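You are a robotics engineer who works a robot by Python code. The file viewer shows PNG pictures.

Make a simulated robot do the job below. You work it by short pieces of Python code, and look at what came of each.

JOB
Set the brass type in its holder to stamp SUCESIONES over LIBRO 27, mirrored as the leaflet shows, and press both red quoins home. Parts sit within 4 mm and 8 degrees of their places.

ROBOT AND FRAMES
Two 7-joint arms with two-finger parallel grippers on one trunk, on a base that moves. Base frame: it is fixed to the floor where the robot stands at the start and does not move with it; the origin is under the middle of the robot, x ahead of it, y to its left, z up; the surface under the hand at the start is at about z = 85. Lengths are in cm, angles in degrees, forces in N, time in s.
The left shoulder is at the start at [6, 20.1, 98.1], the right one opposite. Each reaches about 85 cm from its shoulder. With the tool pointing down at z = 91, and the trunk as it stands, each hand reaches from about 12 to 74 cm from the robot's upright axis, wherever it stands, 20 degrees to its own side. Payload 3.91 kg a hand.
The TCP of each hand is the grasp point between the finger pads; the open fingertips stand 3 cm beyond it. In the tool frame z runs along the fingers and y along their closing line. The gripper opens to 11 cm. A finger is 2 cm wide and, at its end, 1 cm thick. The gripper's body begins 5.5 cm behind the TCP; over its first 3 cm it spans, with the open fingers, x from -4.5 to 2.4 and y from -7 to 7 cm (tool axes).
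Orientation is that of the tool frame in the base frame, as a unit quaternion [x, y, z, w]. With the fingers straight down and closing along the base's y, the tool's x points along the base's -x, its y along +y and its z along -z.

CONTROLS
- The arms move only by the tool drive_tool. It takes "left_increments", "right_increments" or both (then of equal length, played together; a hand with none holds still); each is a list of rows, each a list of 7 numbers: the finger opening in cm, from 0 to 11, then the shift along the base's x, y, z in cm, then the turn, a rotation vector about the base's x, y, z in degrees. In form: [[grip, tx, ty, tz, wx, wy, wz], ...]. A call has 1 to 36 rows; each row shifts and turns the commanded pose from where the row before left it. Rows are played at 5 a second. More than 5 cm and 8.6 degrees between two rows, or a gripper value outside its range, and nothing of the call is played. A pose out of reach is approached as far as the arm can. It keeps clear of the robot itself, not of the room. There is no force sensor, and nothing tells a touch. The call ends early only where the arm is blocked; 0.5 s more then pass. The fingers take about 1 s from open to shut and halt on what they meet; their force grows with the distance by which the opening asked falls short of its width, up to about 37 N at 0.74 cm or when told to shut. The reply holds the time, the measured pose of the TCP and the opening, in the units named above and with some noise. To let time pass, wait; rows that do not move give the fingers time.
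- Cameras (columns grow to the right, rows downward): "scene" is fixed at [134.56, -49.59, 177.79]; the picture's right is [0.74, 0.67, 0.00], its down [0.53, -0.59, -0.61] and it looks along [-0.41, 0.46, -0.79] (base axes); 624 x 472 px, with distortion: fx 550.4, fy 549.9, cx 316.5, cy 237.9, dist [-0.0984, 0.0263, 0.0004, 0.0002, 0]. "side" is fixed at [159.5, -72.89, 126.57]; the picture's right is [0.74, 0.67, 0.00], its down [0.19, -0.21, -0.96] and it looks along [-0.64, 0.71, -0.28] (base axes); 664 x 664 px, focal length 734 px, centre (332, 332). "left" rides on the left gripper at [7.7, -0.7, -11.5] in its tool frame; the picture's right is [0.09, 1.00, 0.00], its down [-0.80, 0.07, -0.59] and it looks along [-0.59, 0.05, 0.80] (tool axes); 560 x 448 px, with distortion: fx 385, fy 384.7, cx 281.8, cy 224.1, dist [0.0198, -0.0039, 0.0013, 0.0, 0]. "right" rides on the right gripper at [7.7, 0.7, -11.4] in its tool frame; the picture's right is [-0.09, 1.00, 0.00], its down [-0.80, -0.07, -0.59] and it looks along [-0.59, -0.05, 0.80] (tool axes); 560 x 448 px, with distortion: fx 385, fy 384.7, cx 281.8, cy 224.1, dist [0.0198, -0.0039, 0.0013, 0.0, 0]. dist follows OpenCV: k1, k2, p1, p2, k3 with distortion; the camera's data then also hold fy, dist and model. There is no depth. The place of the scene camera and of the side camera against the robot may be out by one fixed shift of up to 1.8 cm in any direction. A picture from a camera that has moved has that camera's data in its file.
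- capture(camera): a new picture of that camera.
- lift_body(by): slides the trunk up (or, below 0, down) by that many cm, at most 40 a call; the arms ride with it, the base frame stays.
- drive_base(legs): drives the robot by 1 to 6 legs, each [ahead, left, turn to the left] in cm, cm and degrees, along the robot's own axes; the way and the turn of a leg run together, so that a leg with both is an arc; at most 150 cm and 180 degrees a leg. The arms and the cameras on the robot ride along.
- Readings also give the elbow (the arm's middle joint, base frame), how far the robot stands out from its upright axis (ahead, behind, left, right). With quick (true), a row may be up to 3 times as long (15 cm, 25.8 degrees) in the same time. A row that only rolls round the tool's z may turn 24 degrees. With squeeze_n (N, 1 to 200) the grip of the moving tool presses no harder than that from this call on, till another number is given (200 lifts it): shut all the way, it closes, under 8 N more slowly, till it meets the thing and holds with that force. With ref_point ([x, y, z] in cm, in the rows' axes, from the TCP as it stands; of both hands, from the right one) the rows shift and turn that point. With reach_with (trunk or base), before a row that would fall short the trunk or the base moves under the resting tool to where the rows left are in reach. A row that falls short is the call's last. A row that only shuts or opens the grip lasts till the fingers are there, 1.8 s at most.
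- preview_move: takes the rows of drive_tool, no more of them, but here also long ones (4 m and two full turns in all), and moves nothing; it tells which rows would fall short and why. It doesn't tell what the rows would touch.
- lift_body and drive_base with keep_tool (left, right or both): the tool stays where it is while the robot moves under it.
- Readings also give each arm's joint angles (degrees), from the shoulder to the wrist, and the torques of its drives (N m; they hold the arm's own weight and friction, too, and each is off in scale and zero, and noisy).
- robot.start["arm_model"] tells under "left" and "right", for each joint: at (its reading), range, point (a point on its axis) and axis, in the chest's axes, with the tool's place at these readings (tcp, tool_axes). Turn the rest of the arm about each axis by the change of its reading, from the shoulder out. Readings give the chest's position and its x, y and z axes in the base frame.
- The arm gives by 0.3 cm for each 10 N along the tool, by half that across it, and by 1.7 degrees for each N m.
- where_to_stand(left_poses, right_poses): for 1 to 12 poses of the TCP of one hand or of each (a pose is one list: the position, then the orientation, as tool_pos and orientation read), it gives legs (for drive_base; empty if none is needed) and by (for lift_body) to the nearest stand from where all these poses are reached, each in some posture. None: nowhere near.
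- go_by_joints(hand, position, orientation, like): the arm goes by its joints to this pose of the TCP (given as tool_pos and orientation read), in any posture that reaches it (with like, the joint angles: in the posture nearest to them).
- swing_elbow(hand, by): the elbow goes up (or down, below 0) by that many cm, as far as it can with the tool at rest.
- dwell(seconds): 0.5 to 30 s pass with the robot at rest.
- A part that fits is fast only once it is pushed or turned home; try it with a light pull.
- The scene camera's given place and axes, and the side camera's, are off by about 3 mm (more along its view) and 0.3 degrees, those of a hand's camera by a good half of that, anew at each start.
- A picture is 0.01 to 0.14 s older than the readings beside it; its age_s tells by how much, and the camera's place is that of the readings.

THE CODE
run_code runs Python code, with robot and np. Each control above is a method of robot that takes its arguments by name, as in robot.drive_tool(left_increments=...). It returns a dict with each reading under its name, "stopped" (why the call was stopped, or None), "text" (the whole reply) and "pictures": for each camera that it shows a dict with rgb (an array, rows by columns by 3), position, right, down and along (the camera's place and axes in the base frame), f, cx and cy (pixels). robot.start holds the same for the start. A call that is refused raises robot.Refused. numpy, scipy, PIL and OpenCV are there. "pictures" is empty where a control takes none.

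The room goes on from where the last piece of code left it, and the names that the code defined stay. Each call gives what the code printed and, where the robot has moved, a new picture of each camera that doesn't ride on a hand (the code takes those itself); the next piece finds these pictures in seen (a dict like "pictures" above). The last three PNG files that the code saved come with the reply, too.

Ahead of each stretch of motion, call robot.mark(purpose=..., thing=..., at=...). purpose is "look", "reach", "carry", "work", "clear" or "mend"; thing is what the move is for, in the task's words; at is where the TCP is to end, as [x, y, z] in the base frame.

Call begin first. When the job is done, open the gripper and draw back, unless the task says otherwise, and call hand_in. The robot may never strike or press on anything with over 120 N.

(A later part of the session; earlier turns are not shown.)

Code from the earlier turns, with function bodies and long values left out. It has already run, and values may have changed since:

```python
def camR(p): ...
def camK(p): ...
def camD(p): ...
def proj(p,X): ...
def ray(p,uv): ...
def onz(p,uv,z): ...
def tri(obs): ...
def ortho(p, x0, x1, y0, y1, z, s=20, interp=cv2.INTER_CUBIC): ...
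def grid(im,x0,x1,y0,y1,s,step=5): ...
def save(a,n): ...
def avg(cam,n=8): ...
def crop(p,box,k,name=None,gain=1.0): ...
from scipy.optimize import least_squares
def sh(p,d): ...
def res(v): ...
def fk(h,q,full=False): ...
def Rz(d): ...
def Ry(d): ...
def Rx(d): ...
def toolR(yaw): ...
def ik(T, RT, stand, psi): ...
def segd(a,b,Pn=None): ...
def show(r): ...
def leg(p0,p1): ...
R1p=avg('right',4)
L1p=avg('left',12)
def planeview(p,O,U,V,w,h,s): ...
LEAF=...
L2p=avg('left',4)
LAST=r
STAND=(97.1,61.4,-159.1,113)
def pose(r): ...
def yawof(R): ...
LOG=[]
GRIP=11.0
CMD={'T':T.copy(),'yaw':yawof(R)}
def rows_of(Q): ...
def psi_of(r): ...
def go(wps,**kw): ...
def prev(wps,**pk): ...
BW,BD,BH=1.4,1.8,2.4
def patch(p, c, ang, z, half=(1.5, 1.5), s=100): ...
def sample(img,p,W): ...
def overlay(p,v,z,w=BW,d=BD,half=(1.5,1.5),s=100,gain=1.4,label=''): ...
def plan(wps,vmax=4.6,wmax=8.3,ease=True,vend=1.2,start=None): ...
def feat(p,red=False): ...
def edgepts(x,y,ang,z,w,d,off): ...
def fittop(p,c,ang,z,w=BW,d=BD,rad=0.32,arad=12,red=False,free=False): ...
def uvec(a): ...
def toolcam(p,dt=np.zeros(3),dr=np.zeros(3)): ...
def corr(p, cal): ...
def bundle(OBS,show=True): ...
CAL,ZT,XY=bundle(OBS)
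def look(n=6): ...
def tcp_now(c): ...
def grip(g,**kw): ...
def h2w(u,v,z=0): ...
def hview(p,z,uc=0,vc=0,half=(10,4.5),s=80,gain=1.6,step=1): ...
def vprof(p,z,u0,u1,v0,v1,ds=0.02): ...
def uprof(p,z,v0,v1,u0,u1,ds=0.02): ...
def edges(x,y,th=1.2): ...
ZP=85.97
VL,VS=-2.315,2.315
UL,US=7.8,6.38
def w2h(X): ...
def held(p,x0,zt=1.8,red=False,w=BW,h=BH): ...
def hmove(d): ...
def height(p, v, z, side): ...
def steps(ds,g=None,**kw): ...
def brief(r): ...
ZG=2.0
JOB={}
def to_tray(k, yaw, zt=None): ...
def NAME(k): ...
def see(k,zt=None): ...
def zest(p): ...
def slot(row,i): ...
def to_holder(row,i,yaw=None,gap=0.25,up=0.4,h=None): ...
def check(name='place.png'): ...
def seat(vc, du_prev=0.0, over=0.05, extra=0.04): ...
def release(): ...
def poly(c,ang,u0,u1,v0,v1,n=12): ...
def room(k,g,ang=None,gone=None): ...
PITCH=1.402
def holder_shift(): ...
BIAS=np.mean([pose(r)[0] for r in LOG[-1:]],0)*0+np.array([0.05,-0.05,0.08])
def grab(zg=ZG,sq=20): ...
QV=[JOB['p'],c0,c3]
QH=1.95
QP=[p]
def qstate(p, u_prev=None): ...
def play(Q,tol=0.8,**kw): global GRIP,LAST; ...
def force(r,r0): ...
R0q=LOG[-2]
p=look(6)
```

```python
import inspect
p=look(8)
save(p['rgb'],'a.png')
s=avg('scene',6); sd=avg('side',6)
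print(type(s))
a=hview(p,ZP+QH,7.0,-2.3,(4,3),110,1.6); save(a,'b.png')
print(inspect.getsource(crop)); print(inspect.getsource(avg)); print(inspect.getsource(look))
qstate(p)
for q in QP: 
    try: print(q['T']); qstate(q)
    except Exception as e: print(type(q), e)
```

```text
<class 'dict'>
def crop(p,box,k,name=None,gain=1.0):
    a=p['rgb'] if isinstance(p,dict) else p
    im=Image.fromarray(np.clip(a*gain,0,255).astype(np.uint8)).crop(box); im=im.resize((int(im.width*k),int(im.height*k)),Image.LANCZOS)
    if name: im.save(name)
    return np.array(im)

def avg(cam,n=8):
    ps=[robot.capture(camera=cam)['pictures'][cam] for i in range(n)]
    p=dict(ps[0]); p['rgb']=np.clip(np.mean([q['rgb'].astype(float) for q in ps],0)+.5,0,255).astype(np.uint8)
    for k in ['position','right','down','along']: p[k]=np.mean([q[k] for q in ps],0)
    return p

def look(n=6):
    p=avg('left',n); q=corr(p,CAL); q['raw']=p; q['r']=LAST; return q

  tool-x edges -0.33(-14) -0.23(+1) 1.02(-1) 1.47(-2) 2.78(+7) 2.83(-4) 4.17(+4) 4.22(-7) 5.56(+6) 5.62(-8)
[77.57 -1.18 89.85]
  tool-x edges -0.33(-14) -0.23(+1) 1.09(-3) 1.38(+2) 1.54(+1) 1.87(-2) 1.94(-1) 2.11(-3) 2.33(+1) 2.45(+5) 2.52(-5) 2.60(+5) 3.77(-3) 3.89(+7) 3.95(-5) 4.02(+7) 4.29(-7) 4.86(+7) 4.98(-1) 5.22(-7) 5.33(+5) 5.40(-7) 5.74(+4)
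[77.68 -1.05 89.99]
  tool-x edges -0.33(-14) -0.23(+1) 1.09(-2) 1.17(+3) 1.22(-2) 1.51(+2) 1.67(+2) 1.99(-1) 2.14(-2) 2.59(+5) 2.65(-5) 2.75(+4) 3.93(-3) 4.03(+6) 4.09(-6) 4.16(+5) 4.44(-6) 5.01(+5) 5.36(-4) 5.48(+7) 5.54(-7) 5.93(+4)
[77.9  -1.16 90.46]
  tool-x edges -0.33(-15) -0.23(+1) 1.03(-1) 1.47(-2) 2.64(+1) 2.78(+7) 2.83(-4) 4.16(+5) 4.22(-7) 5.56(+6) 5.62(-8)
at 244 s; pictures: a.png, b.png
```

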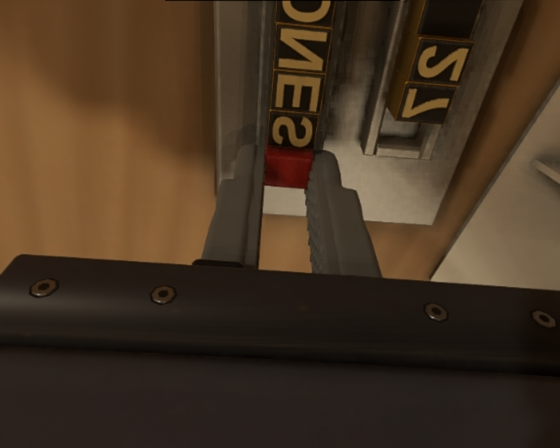

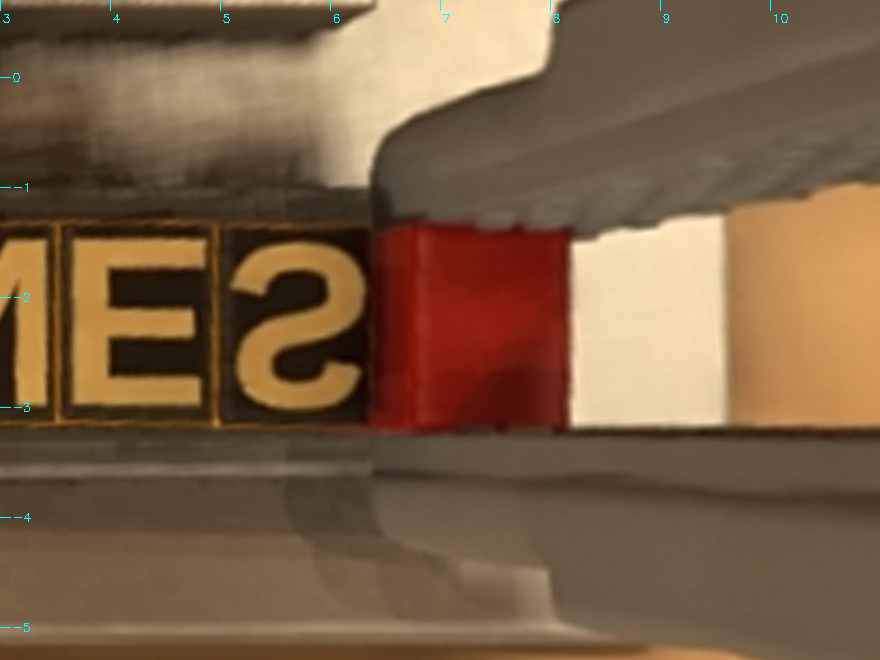

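```python
import os
print(sorted(os.listdir('.')))
a=crop(p,(340,60,480,200),6,None,2.0); save(a,'a.png')
b=np.hstack([crop(q,(230,90,350,220),4,None,1.8) for q in QP]); save(b,'b.png')
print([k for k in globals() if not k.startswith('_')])
```

```text
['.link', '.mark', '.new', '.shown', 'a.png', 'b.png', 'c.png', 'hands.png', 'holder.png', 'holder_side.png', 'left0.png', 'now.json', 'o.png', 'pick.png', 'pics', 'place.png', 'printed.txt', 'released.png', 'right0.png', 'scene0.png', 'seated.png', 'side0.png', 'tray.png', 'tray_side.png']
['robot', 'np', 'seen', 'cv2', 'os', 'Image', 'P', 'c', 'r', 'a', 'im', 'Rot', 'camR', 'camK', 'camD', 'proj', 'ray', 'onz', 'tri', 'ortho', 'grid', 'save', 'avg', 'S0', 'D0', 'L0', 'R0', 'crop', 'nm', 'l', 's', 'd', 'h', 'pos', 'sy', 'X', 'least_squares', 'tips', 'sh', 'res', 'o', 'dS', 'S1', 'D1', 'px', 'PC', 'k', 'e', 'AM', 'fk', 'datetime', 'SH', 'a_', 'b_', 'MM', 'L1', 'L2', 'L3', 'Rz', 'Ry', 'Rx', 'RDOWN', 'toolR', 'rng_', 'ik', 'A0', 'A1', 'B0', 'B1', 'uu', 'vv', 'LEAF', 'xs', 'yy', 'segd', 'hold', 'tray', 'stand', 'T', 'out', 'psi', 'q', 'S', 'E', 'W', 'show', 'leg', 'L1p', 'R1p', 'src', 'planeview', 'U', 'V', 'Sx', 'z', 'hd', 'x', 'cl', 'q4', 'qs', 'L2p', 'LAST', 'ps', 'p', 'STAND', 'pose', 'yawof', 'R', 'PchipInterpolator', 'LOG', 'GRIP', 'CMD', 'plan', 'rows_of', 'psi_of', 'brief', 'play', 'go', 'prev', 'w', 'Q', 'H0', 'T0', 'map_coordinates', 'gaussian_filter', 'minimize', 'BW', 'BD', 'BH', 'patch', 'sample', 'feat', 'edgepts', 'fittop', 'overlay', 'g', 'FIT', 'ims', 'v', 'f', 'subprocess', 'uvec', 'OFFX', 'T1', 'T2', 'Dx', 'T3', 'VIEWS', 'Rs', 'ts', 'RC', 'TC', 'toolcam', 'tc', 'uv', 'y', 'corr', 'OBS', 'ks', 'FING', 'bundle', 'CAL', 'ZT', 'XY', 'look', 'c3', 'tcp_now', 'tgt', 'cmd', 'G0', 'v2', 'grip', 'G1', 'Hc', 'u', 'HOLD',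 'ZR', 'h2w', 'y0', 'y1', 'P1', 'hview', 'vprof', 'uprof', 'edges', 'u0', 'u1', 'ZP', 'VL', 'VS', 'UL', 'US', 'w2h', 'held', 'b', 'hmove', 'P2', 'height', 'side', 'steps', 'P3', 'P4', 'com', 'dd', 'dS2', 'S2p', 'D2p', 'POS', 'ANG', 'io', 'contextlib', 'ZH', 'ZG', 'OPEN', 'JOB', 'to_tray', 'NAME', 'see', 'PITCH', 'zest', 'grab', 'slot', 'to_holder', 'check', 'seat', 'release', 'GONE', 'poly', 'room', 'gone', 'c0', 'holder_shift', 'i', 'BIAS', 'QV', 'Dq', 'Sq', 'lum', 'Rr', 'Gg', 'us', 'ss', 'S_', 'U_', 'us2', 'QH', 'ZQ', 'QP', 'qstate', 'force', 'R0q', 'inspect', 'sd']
at 244 s; pictures: a.png, b.png
```

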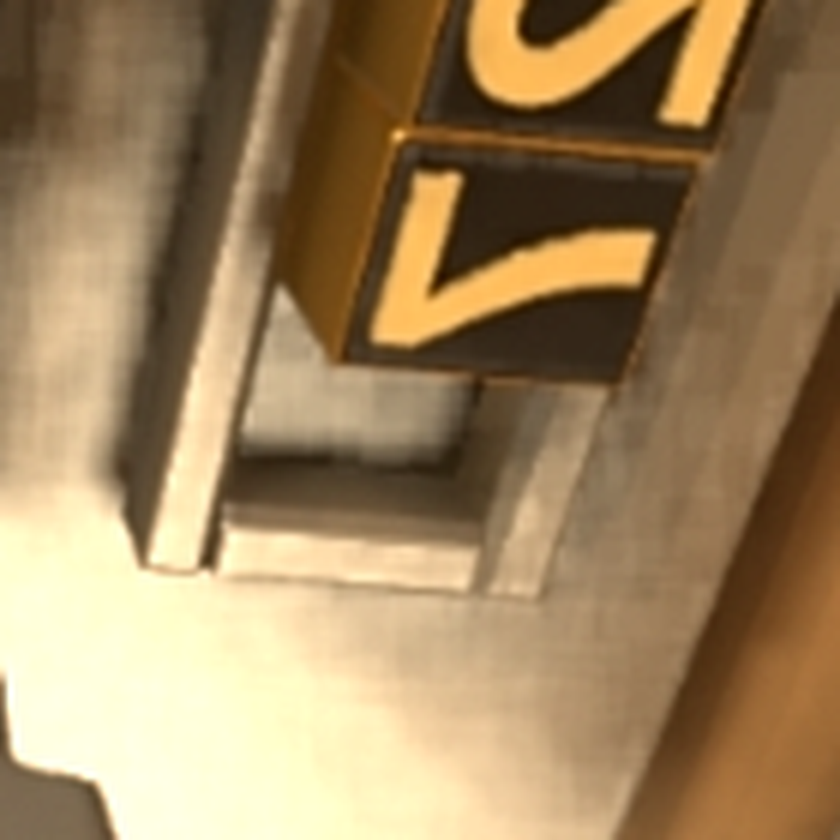

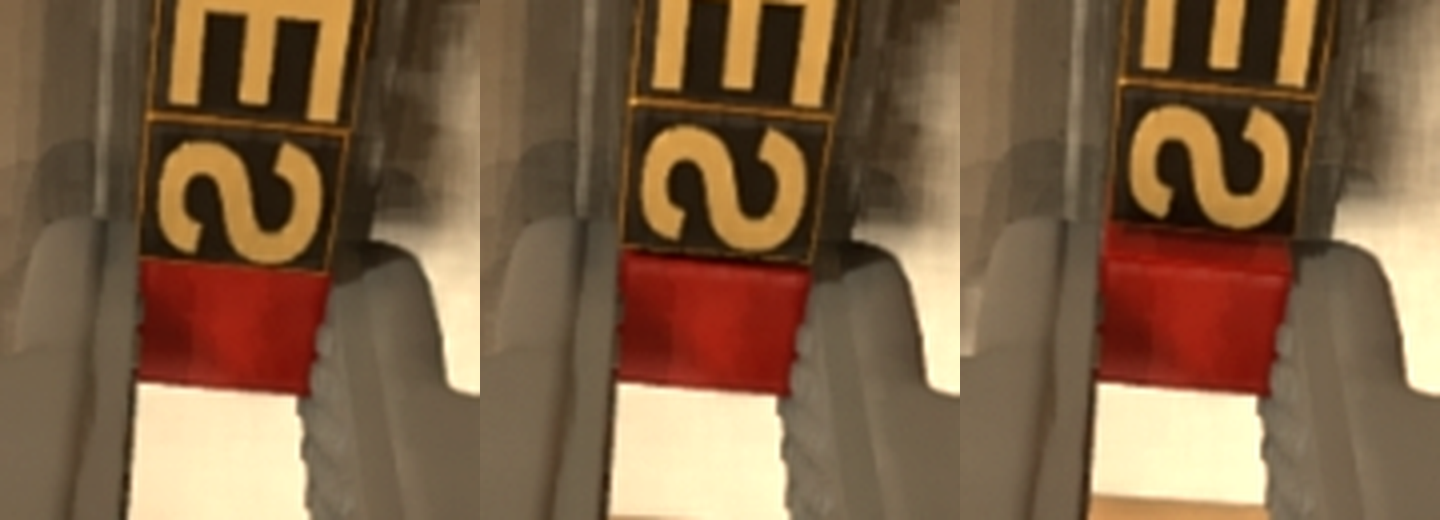

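```python
print(PITCH,UL,US,VL,VS,ZG,BW,BD,BIAS,JOB['ztool'],JOB['hv'])
for r in LOG[-8:]:
    print(r['t'],r['left_tool_pos'],r['left_finger_gap'],force(r,R0q).round(1))
# pitch of the letters on planes of different tool z -> height of letter tops in tool axes
def joints(p,z,x0=1.9,x1=9.5):
    tc=toolcam(p,CAL[:3],CAL[3:]); xs=np.arange(x0,x1,.005); ys=np.linspace(-.78,-.72,4); Y,X=np.meshgrid(ys,xs)
    W=np.stack([X,Y,np.full_like(X,z)],-1); lum=p['rgb']@np.array([.3,.59,.11])
    return edges(xs,sample(lum,tc,W).mean(1),1.0)
for q in QP+[p]:
    print(joints(q,2.12))
b=np.vstack([np.hstack([crop(q,(215,120,275,180),8,None,3.0) for q in QP]),np.hstack([crop(q,(295,120,355,180),8,None,3.0) for q in QP])]); save(b,'b.png')
```

```text
1.402 7.8 6.38 -2.315 2.315 2.0 1.4 1.8 [ 0.05 -0.05  0.08] 2.1177065539499034 [0.34 0.01 0.61]
232.3 [74.18, 2.87, 90.11] 2.81 [1.6 1.  1.1]
235.2 [112.64, 5.78, 93.49] 2.81 [ 5.4  2.5 -5.3]
236.2 [112.26, 5.72, 89.82] 2.81 [ 5.   3.8 -4.1]
236.9 [112.24, 5.74, 89.85] 1.67 [ 5.5  2.9 -4.4]
239.7 [77.6, -1.3, 91.31] 1.67 [-0.4 -0.9 -0.2]
241.1 [77.51, -1.26, 89.97] 1.67 [0. 0. 0.]
242.2 [77.72, -1.19, 89.96] 1.67 [ -2.6   0.  -14.7]
243.6 [77.71, -1.25, 90.51] 1.67 [ 0.6 -0.2  0.2]
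2.07(-2) 2.11(-2) 2.45(+3) 2.52(-3) 2.60(+3) 2.64(+2) 3.77(-2) 3.80(-2) 3.89(+4) 3.96(-3) 4.02(+4) 4.28(-4) 4.87(+4) 5.22(-4) 5.33(+3) 5.40(-4) 5.79(+2) 6.19(-10)
2.11(-1) 2.15(-1) 2.59(+3) 2.65(-2) 2.75(+2) 3.93(-2) 4.02(+3) 4.09(-4) 4.16(+2) 4.44(-3) 4.47(-1) 5.02(+3) 5.37(-2) 5.48(+4) 5.54(-4) 5.93(+2) 5.96(+2) 6.08(+1) 6.19(-10)
2.78(+4) 2.82(-2) 4.18(+2) 4.22(-4) 5.56(+3) 5.62(-5) 6.19(-4)
2.78(+4) 2.82(-2) 4.18(+2) 4.22(-4) 5.56(+3) 5.62(-5) 6.19(-4)
at 244 s; pictures: b.png
```

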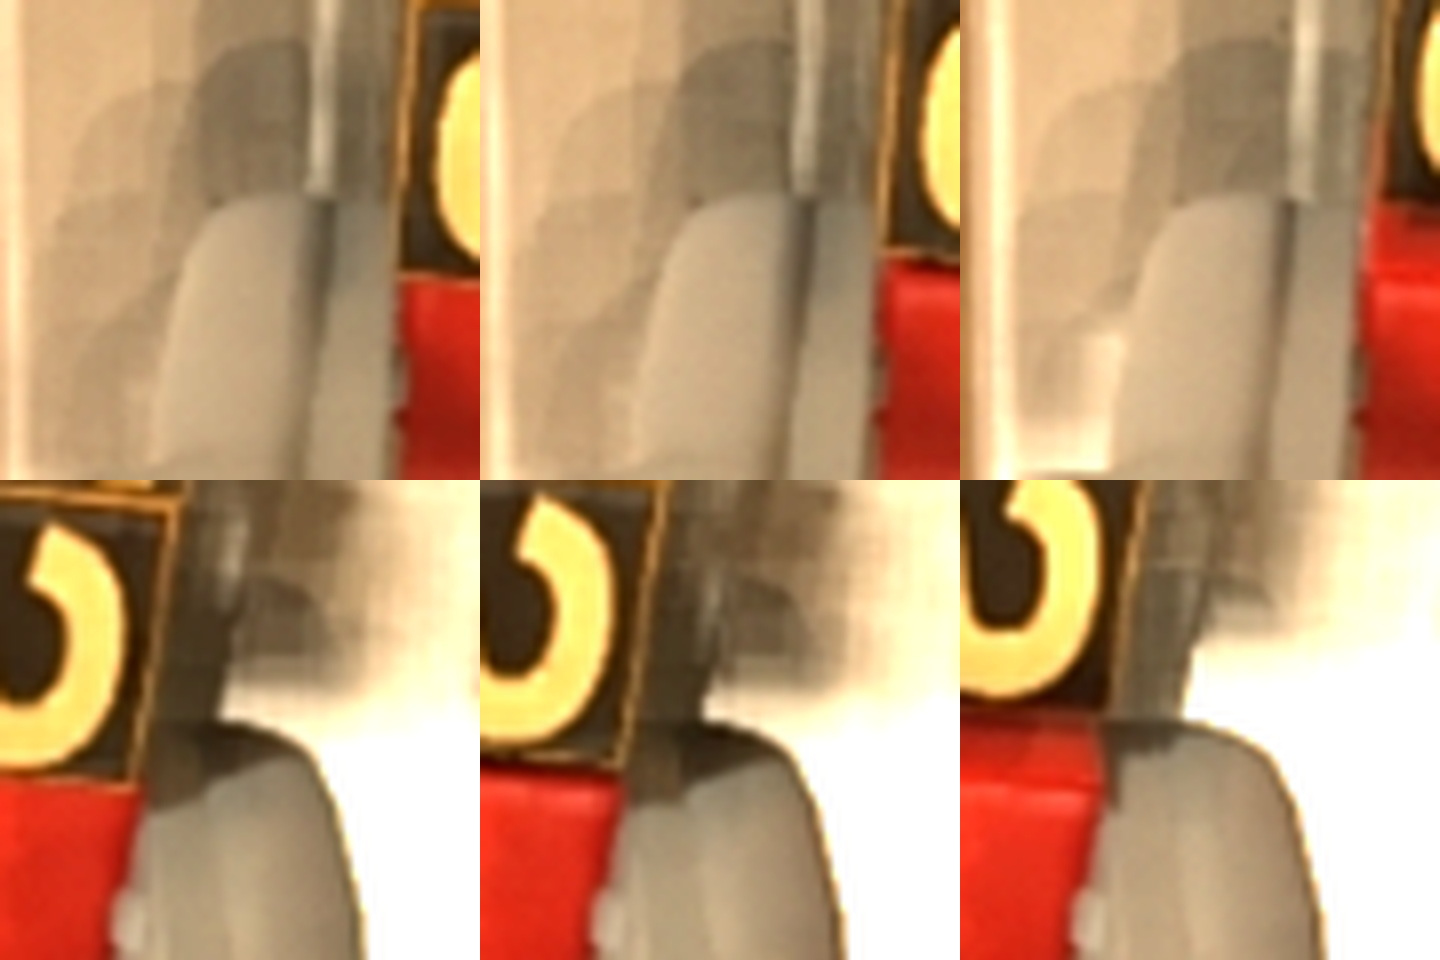

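```python
robot.mark(purpose='work',thing='red quoin',at=[77.6,-1.2,90.3])
steps([(-0.06,0,-0.3),(0,0,-0.25)])
grip(2.3)
steps([(0,0,0.2),(0,0,0.2)])
grip(0.0,squeeze_n=37); R1q=LAST; ZN=CMD['T'][2]
p0=look(6); qstate(p0); print(p0['T'])
steps([(0,0,-0.4),(0,0,-0.6),(0,0,-0.6),(0,0,-0.5),(0,0,0),(0,0,0)],tol=3)
p1=look(6); qstate(p1); print(p1['T'],force(LAST,R1q))
save(np.hstack([crop(q,(230,90,350,220),6,None,1.8) for q in (p0,p1)]),'b.png')
```

```text
t 244.4  T [77.73 -1.27 89.91] err [ 0.11 -0.15  0.04] dyaw -0.1 gap 1.67 q1 14.2 q7 109.8 psi -14 cl 9.8 tq [-4.36, -12.15, -0.81, -3.75]
t 245.2  T [77.63 -1.01 89.92] err [0.01 0.11 0.05] dyaw -0.1 gap 2.29 q1 14.0 q7 109.9 psi -14 cl 9.7 tq [-3.67, -14.15, -0.93, -3.4]
t 246.0  T [77.71 -1.2  90.26] err [ 0.09 -0.08 -0.01] dyaw -0.1 gap 2.29 q1 13.7 q7 110.1 psi -14 cl 10.0 tq [-4.07, -14.12, -1.12, -3.98]
t 246.8  T [77.71 -1.2  90.29] err [ 0.09 -0.08  0.02] dyaw -0.1 gap 1.67 q1 13.7 q7 110.1 psi -14 cl 10.0 tq [-3.49, -13.97, -0.89, -4.17]
  tool-x edges -0.24(-10) 0.97(+1) 1.10(-3) 1.22(+3) 1.26(-4) 1.59(+2) 1.99(-1) 2.14(-2) 2.23(-2) 2.59(+6) 2.67(-5) 2.75(+4) 2.82(-1) 3.89(-3) 3.99(+5) 4.06(-5) 4.13(+4) 4.39(-4) 4.96(+4) 5.31(-4) 5.42(+5) 5.47(-5) 5.85(+4)
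[77.59 -1.18 90.34]
t 248.1  T [77.67 -1.23 90.16] err [ 0.05 -0.11  1.99] dyaw -0.2 gap 1.67 q1 14.6 q7 109.4 psi -13 cl 10.0 tq [0.47, 2.0, 2.5, 1.74]
  tool-x edges -0.38(-12) 0.88(+1) 1.02(-2) 1.10(+2) 1.18(-2) 1.40(+1) 1.49(+2) 1.54(+2) 2.06(-2) 2.15(-2) 2.38(+1) 2.52(+5) 2.57(-4) 2.68(+3) 3.83(-2) 3.95(+5) 4.00(-5) 4.07(+5) 4.34(-5) 4.91(+5) 5.26(-5) 5.37(+7) 5.43(-6) 5.80(+4) 5.87(+3)
[77.7  -1.13 90.24] [ -3.95  -4.68 -42.73]
at 248 s; pictures: scene, side, b.png
```

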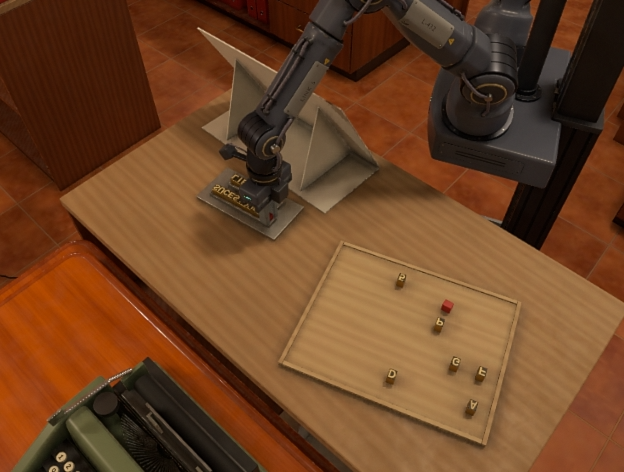

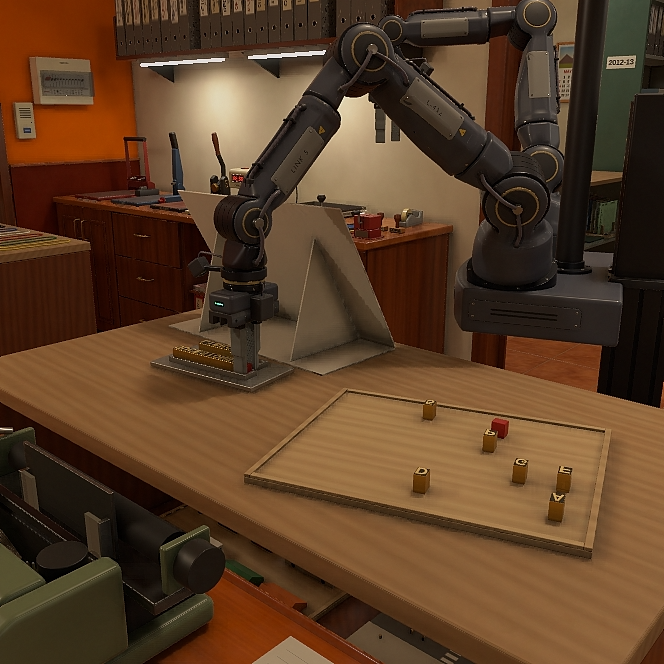

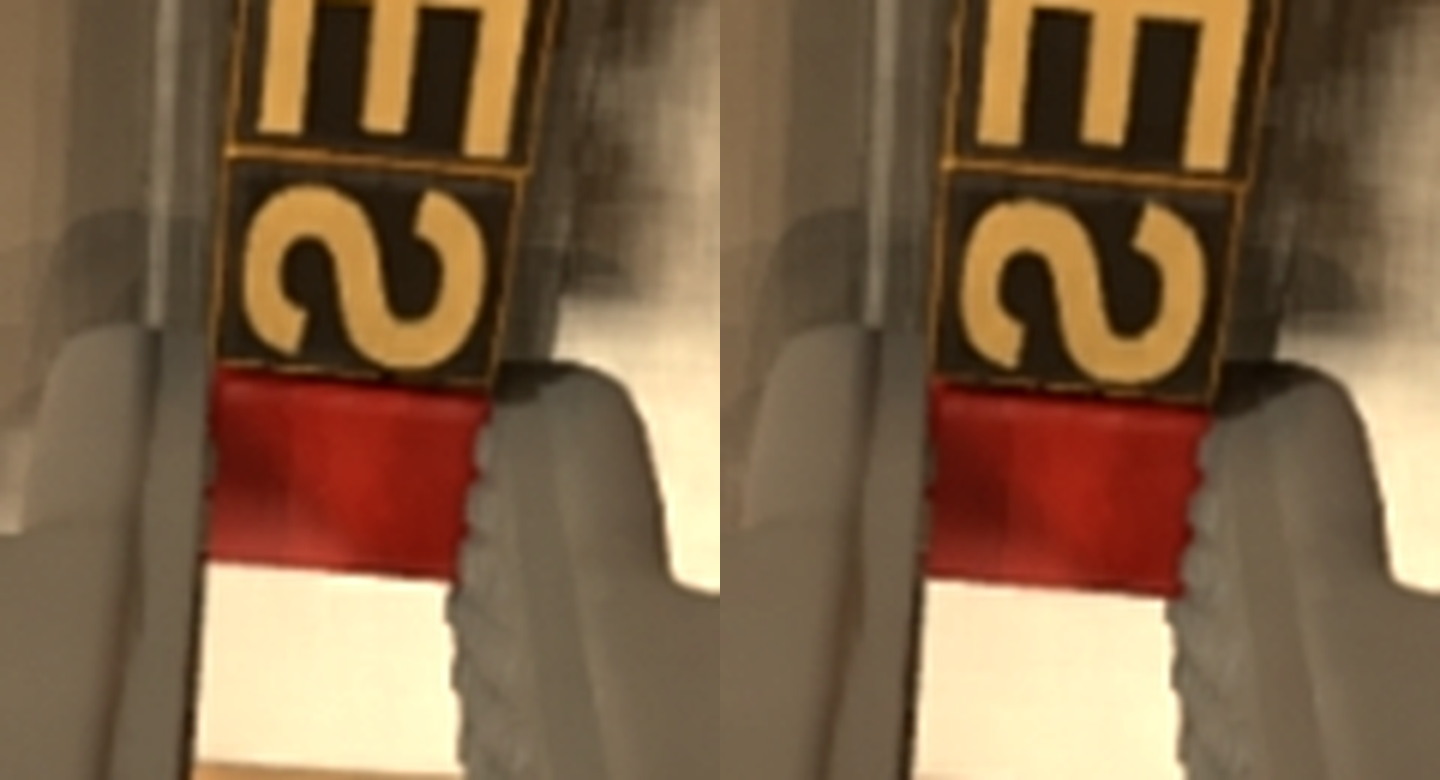

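```python
robot.mark(purpose='work',thing='red quoin',at=[77.6,-1.2,90.7])
steps([(0,0,0.6),(0,0,0.8),(0,0,0.6)],tol=3)
steps([(0,0,0),(0,0,0),(0,0,0.2),(0,0,0.25)],squeeze_n=2)
p2=look(6); qstate(p2); print(p2['T'],force(LAST,R1q))
save(np.hstack([crop(q,(230,90,350,220),6,None,1.8) for q in (p0,p2)]),'b.png')
```

```text
t 249.8  T [77.72 -1.3  90.51] err [ 0.1  -0.18  0.34] dyaw 0.2 gap 1.67 q1 13.8 q7 110.0 psi -14 cl 10.2 tq [-4.01, -13.86, -1.55, -4.41]
t 251.7  T [77.62 -1.19 90.55] err [-0.   -0.07 -0.07] dyaw 0.1 gap 1.8 q1 13.6 q7 110.2 psi -13 cl 10.3 tq [-3.55, -13.86, -0.61, -4.17]
  tool-x edges -0.37(-12) 0.88(+1) 0.97(-1) 1.43(-3) 1.67(+2) 1.79(+2) 2.26(-1) 2.37(-3) 2.63(+1) 2.74(+5) 2.81(-4) 2.89(+4) 4.03(-2) 4.11(+6) 4.18(-6) 4.24(+3) 4.50(-4) 5.05(+4) 5.40(-3) 5.48(+8) 5.54(-7) 5.95(+3)
[77.58 -1.13 90.6 ] [-0.39  0.04 -0.4 ]
at 252 s; pictures: scene, side, b.png
```

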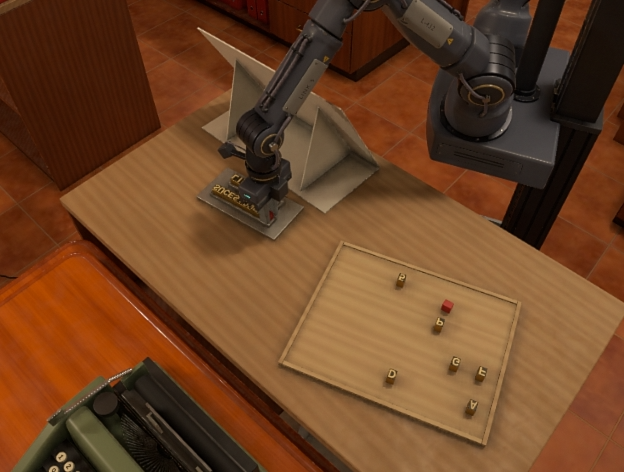

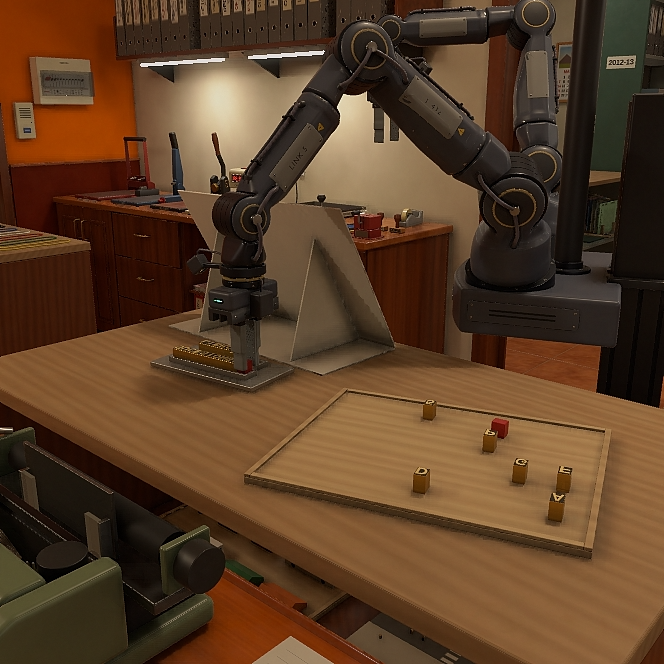

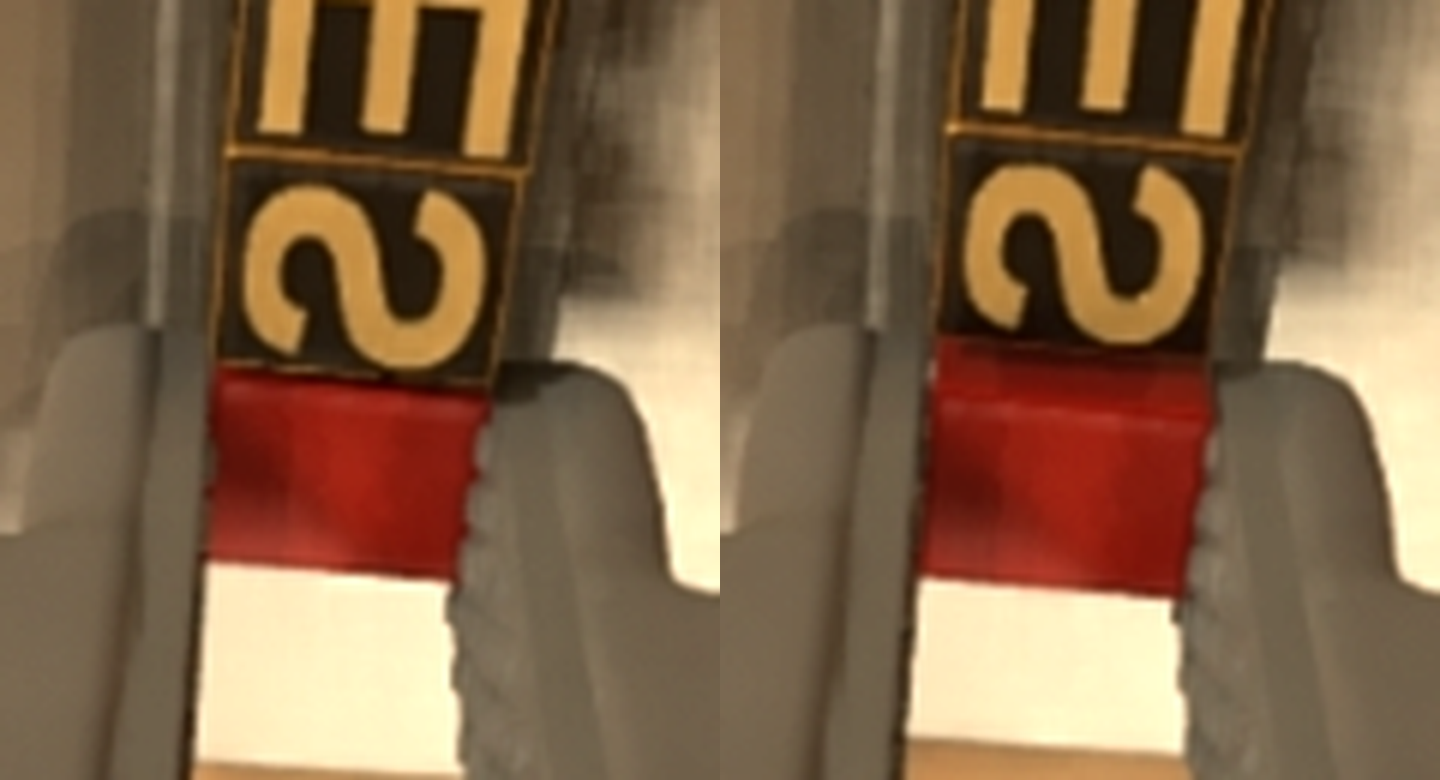

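```python
sd=avg('side',16); sc=avg('scene',16)
a=np.hstack([crop(sd,(215,335,285,395),10,None,2.0),crop(sd,(465,405,535,465),10,None,2.0)]); 
b=np.hstack([crop(sc,(235,185,305,245),10,None,2.0),crop(sc,(410,285,480,345),10,None,2.0)]); save(np.vstack([a,b]),'a.png')
save(np.hstack([crop(JOB['p'],(230,60,350,200),6,None,1.8),crop(JOB['g'],(230,90,350,230),6,None,1.8)]),'b.png')
print(type(QV), [type(x) for x in QV][:5] if hasattr(QV,'__iter__') else QV)
for n in ['L1p','R1p','L2p']:
    q=globals()[n]; print(n,q.keys(),q['position'])
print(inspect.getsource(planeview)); print(LEAF)
```

```text
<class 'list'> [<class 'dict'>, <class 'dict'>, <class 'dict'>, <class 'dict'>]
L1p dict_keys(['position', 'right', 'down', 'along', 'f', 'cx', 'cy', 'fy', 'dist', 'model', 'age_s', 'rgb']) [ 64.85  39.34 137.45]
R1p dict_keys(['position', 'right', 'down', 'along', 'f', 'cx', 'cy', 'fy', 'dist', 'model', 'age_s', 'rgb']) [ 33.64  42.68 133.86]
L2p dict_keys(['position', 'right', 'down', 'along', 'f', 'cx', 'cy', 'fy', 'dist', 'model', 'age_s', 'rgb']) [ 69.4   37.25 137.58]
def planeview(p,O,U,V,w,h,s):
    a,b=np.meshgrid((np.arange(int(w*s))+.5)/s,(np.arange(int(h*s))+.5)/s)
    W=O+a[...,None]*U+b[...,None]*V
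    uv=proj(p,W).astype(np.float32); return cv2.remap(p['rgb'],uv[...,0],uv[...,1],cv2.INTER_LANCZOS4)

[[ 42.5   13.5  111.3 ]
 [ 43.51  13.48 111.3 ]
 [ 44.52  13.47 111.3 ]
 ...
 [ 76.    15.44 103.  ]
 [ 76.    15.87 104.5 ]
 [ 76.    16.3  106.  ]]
at 252 s; pictures: a.png, b.png
```

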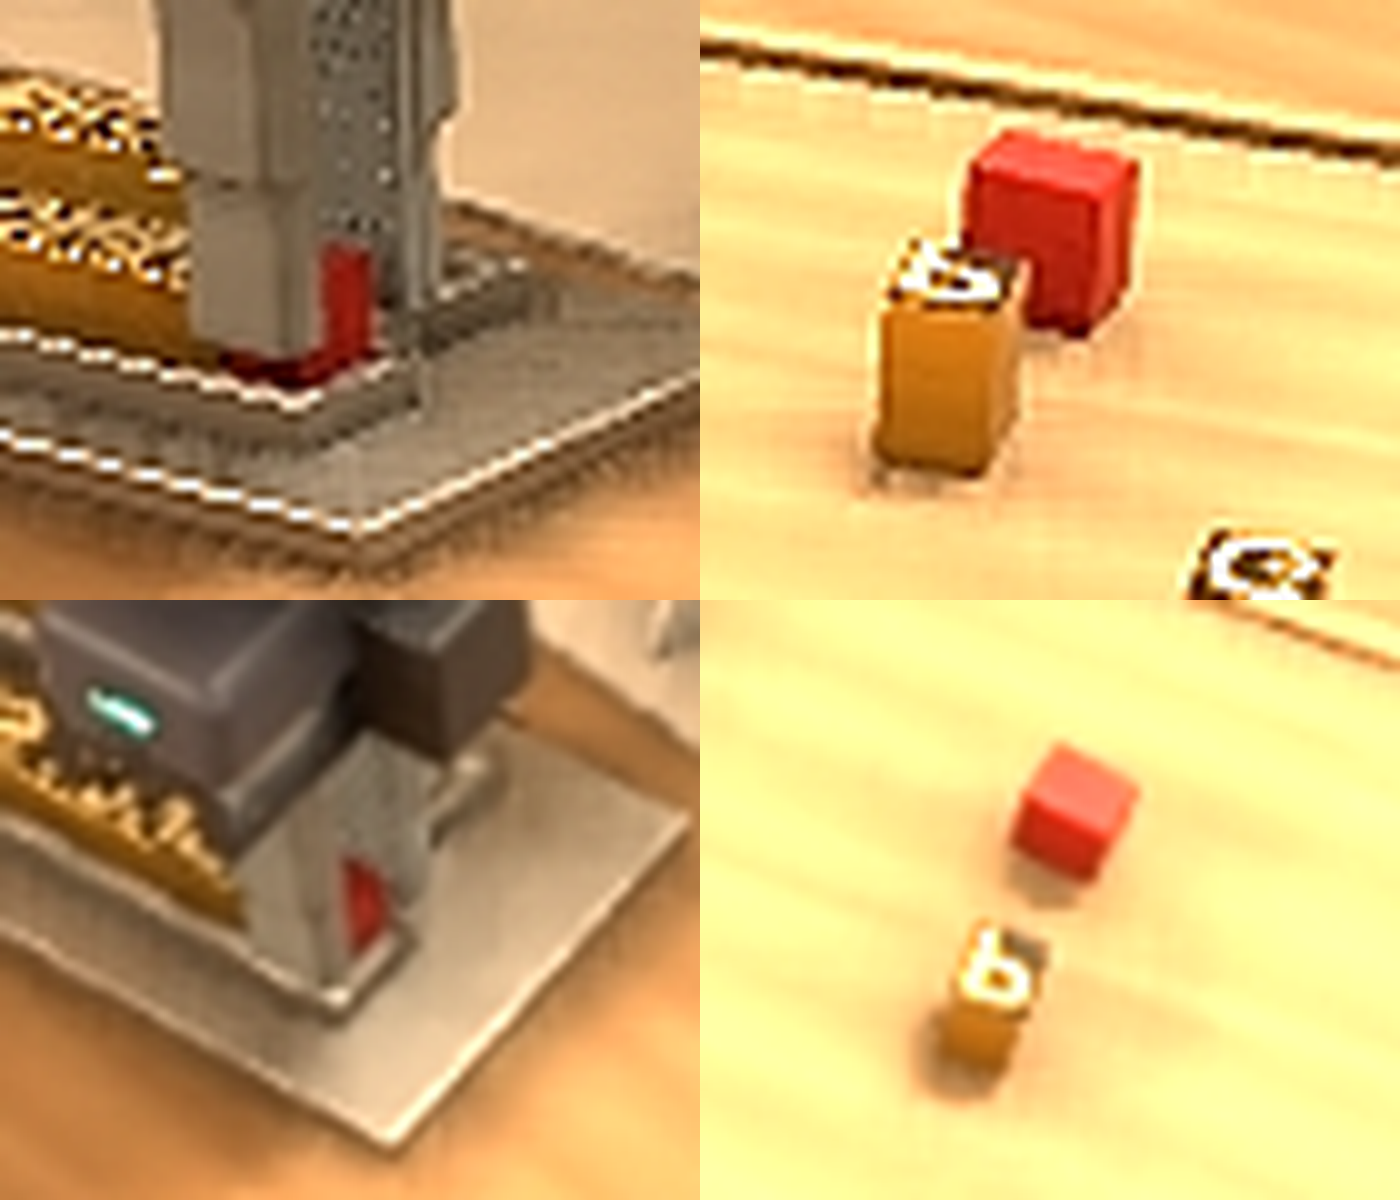

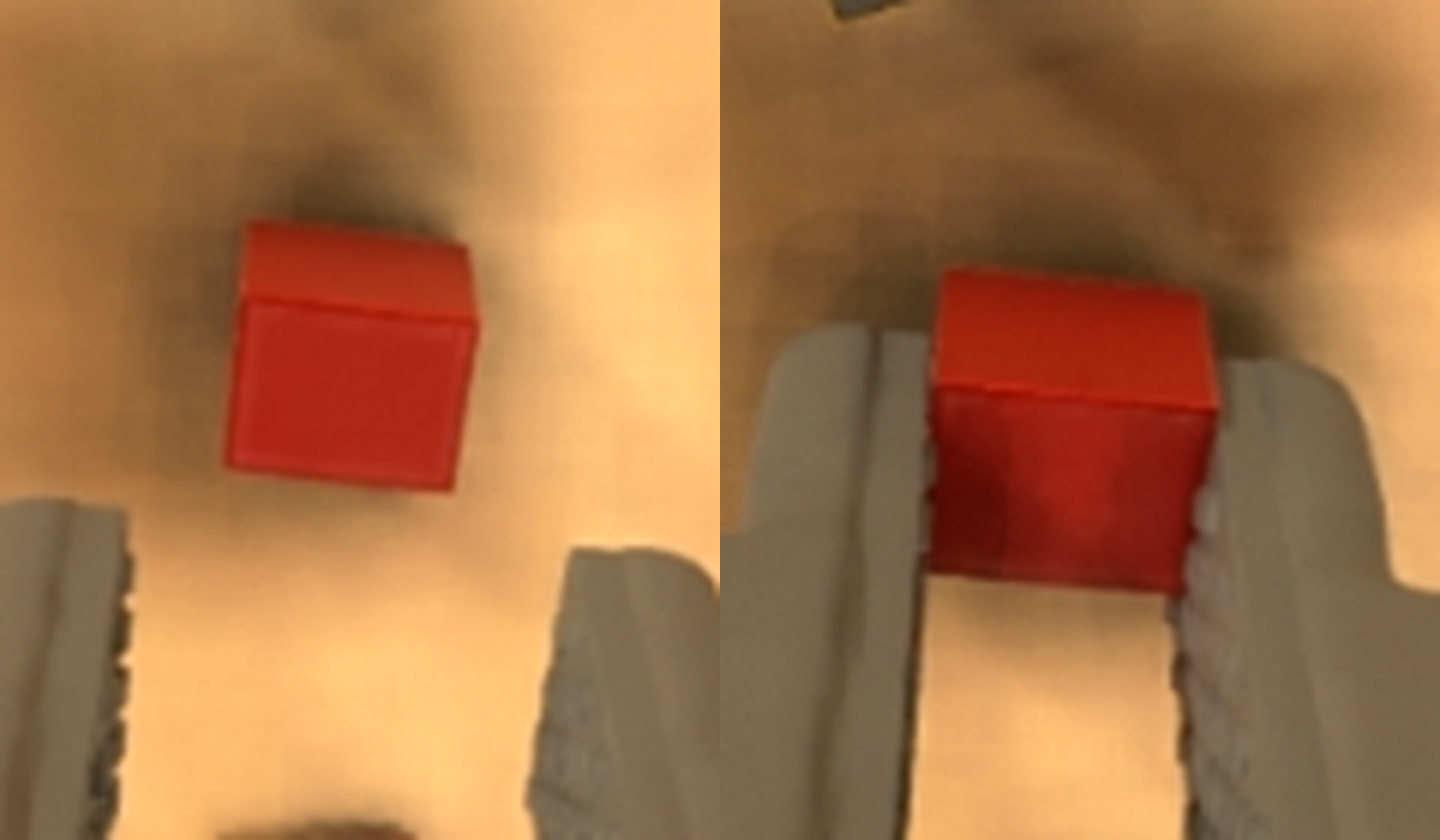

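```python
def fitbox(p,pts,ox,oy,W=1.8):
    tc=toolcam(p,CAL[:3],CAL[3:]); uv=(np.array(pts,float)+.5)/6-.5+[ox,oy]
    def f(x):
        cx,cy,z,a,L,H=x; R=Rz(a)
        C=np.array([[L/2,-W/2,H],[L/2,W/2,H],[L/2,-W/2,0],[L/2,W/2,0],[-L/2,-W/2,0],[-L/2,W/2,0]])@R.T+[cx,cy,z]
        return (proj(tc,C)-uv).ravel()
    o=least_squares(f,[0.4,0,2.2,0,1.4,2.0]); print(o.x.round(2),o.fun.round(2)); return o.x
np.set_printoptions(precision=2,suppress=True)
fitbox(JOB['p'],[(247,221),(468,246),(241,295),(479,320),(225,466),(454,492)],230,60)
fitbox(JOB['g'],[(943-720,268),(1203-720,292),(935-720,385),(1218-720,408),(925-720,572),(1186-720,594)],230,90)
print(JOB['p']['T'],JOB['g']['T'])
save(np.hstack([L1p['rgb'],R1p['rgb'],L2p['rgb']]),'a.png')
print(os.listdir('pics')[:10])
```

```text
[0.87 0.05 5.6  1.25 1.38 1.67] [-0.08  0.03  0.02 -0.03  0.05 -0.07  0.16  0.1   0.01  0.18 -0.17 -0.2 ]
[0.42 0.02 2.04 0.25 1.39 1.8 ] [ 0.32  0.16 -0.32 -0.09  0.18 -0.13 -0.1   0.04 -0.5   0.05  0.42 -0.03]
[112.65   5.81  93.29] [112.35   5.81  89.78]
['946_side.json', '813_left.json', '753_left.json', '321_left.json', '932_side.png', '784_left.json', '001_scene.png', '178_left.png', '273_left.json', '507_left.png']
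at 252 s; pictures: a.png
```

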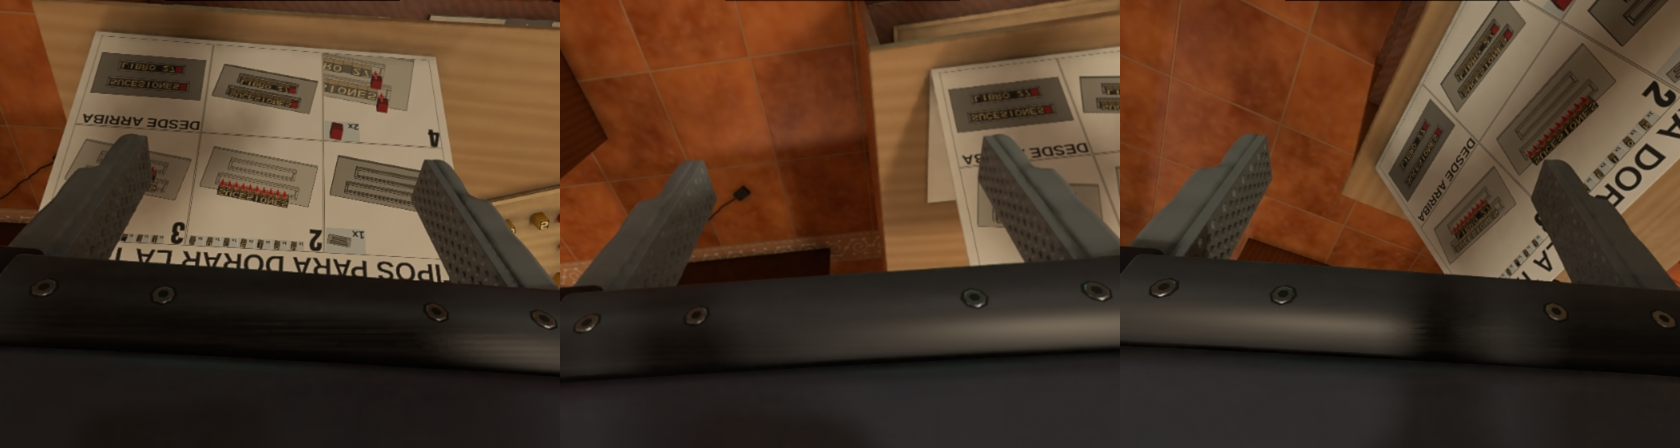

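```python
a=np.hstack([crop(L1p,(315,45,425,150),7,None,1.5)[::-1,::-1],crop(L1p,(210,45,325,150),7,None,1.5)[::-1,::-1]]); save(a,'a.png')
a=np.hstack([crop(L1p,(85,40,215,110),6,None,1.6)[::-1,::-1],crop(R1p,(385,70,515,140),6,None,1.6)[::-1,::-1]]); save(a,'b.png')
save(crop(L2p,(310,0,460,120),8,None,1.6)[::-1,::-1],'c.png')
```

```text
at 252 s; pictures: a.png, b.png, c.png
```

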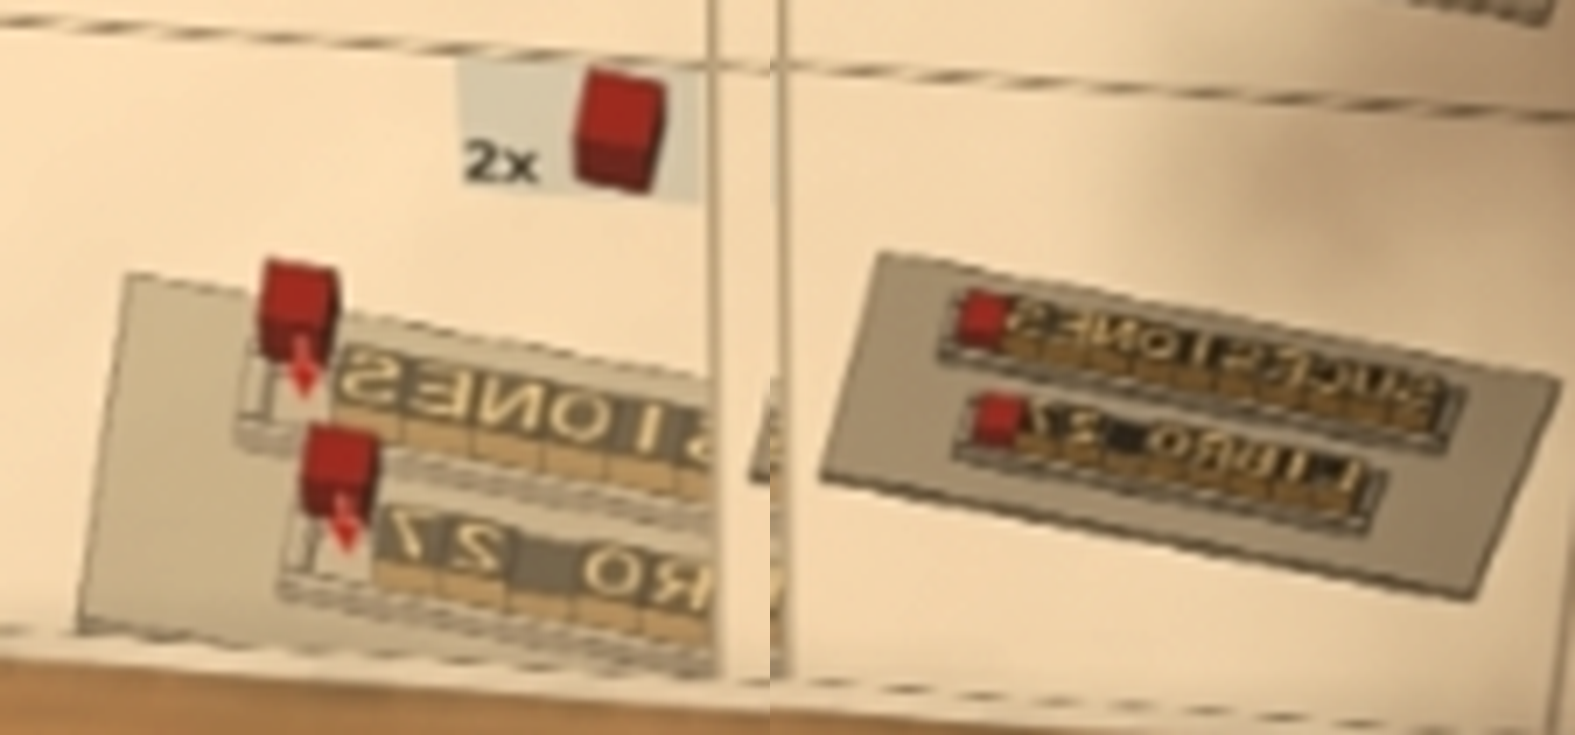

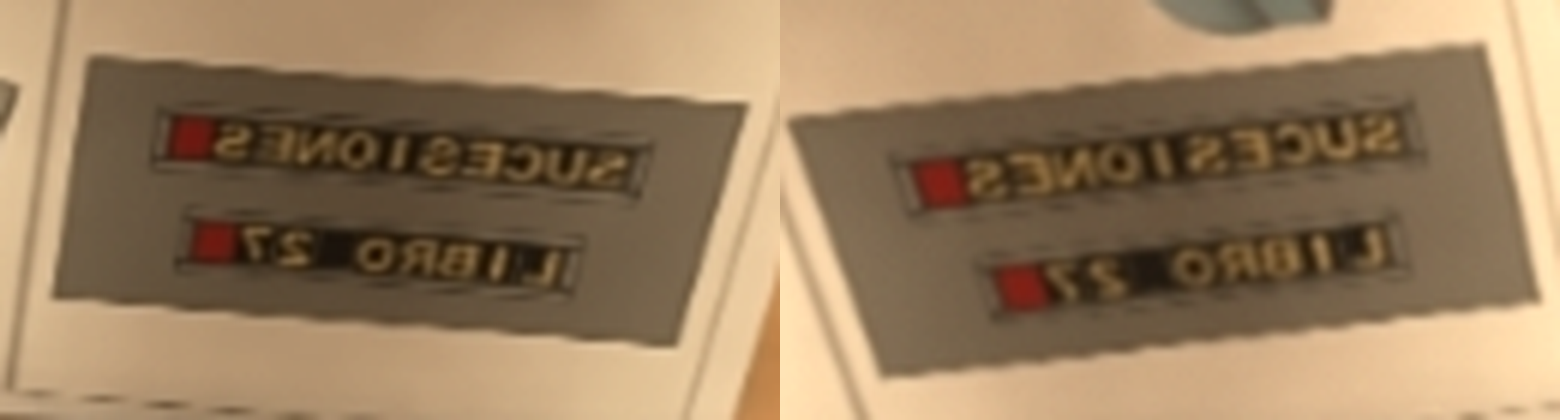

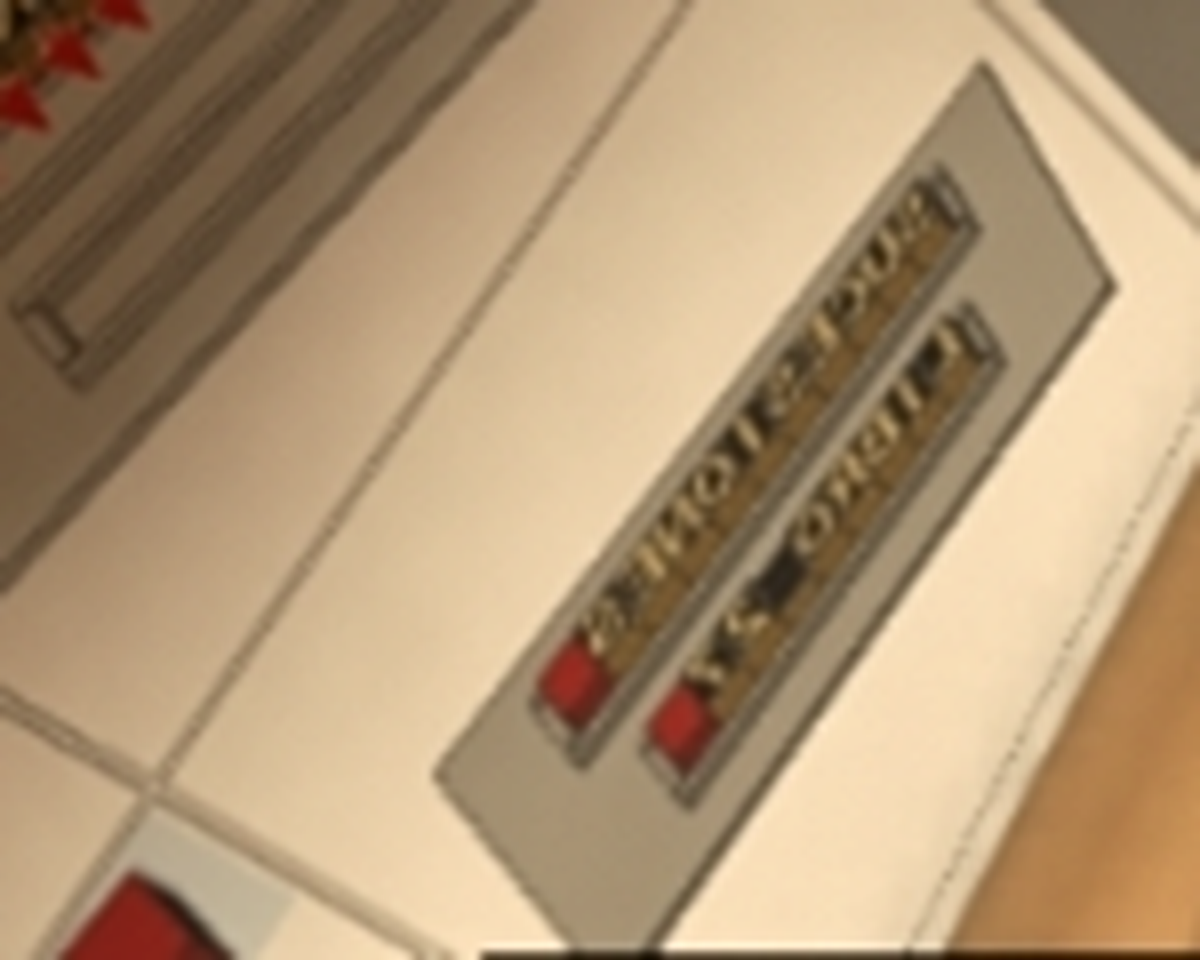

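```python
robot.mark(purpose='work',thing='red quoin',at=[77.75,-1.15,90.85])
steps([(-0.08,0,-0.22),(0,0,-0.23)])
grip(2.3)
steps([(0.05,0,0.5),(0.2,0,0.6)])
p3=look(6); qstate(p3); print(p3['T'])
save(np.hstack([crop(q,(230,90,350,220),6,None,1.8) for q in (p0,p3)]),'b.png')
```

```text
t 252.3  T [77.57 -1.09 90.05] err [ 0.03  0.04 -0.12] dyaw 0.1 gap 1.8 q1 14.0 q7 110.0 psi -13 cl 9.9 tq [-3.54, -12.9, -0.74, -4.01]
t 253.3  T [77.58 -1.1  90.06] err [ 0.04  0.03 -0.11] dyaw 0.1 gap 2.29 q1 14.0 q7 110.0 psi -13 cl 9.9 tq [-3.78, -13.97, -1.02, -4.07]
t 254.1  T [77.97 -1.14 91.15] err [ 0.18 -0.04 -0.12] dyaw 0.1 gap 2.29 q1 13.2 q7 110.2 psi -14 cl 10.6 tq [-4.15, -14.09, -1.24, -4.14]
  tool-x edges -1.16(+6) 0.49(-12) 1.75(-4) 1.84(+1) 1.91(-1) 2.15(+3) 2.69(-1) 2.79(-4) 3.03(+1) 3.14(+4) 3.21(-5) 3.29(+4) 4.35(-4) 4.46(+5) 4.51(-5) 4.59(+6) 4.84(-5) 5.35(+5) 5.68(-5) 5.78(+6) 5.84(-9)
[77.98 -1.12 91.17]
at 254 s; pictures: scene, side, b.png
```

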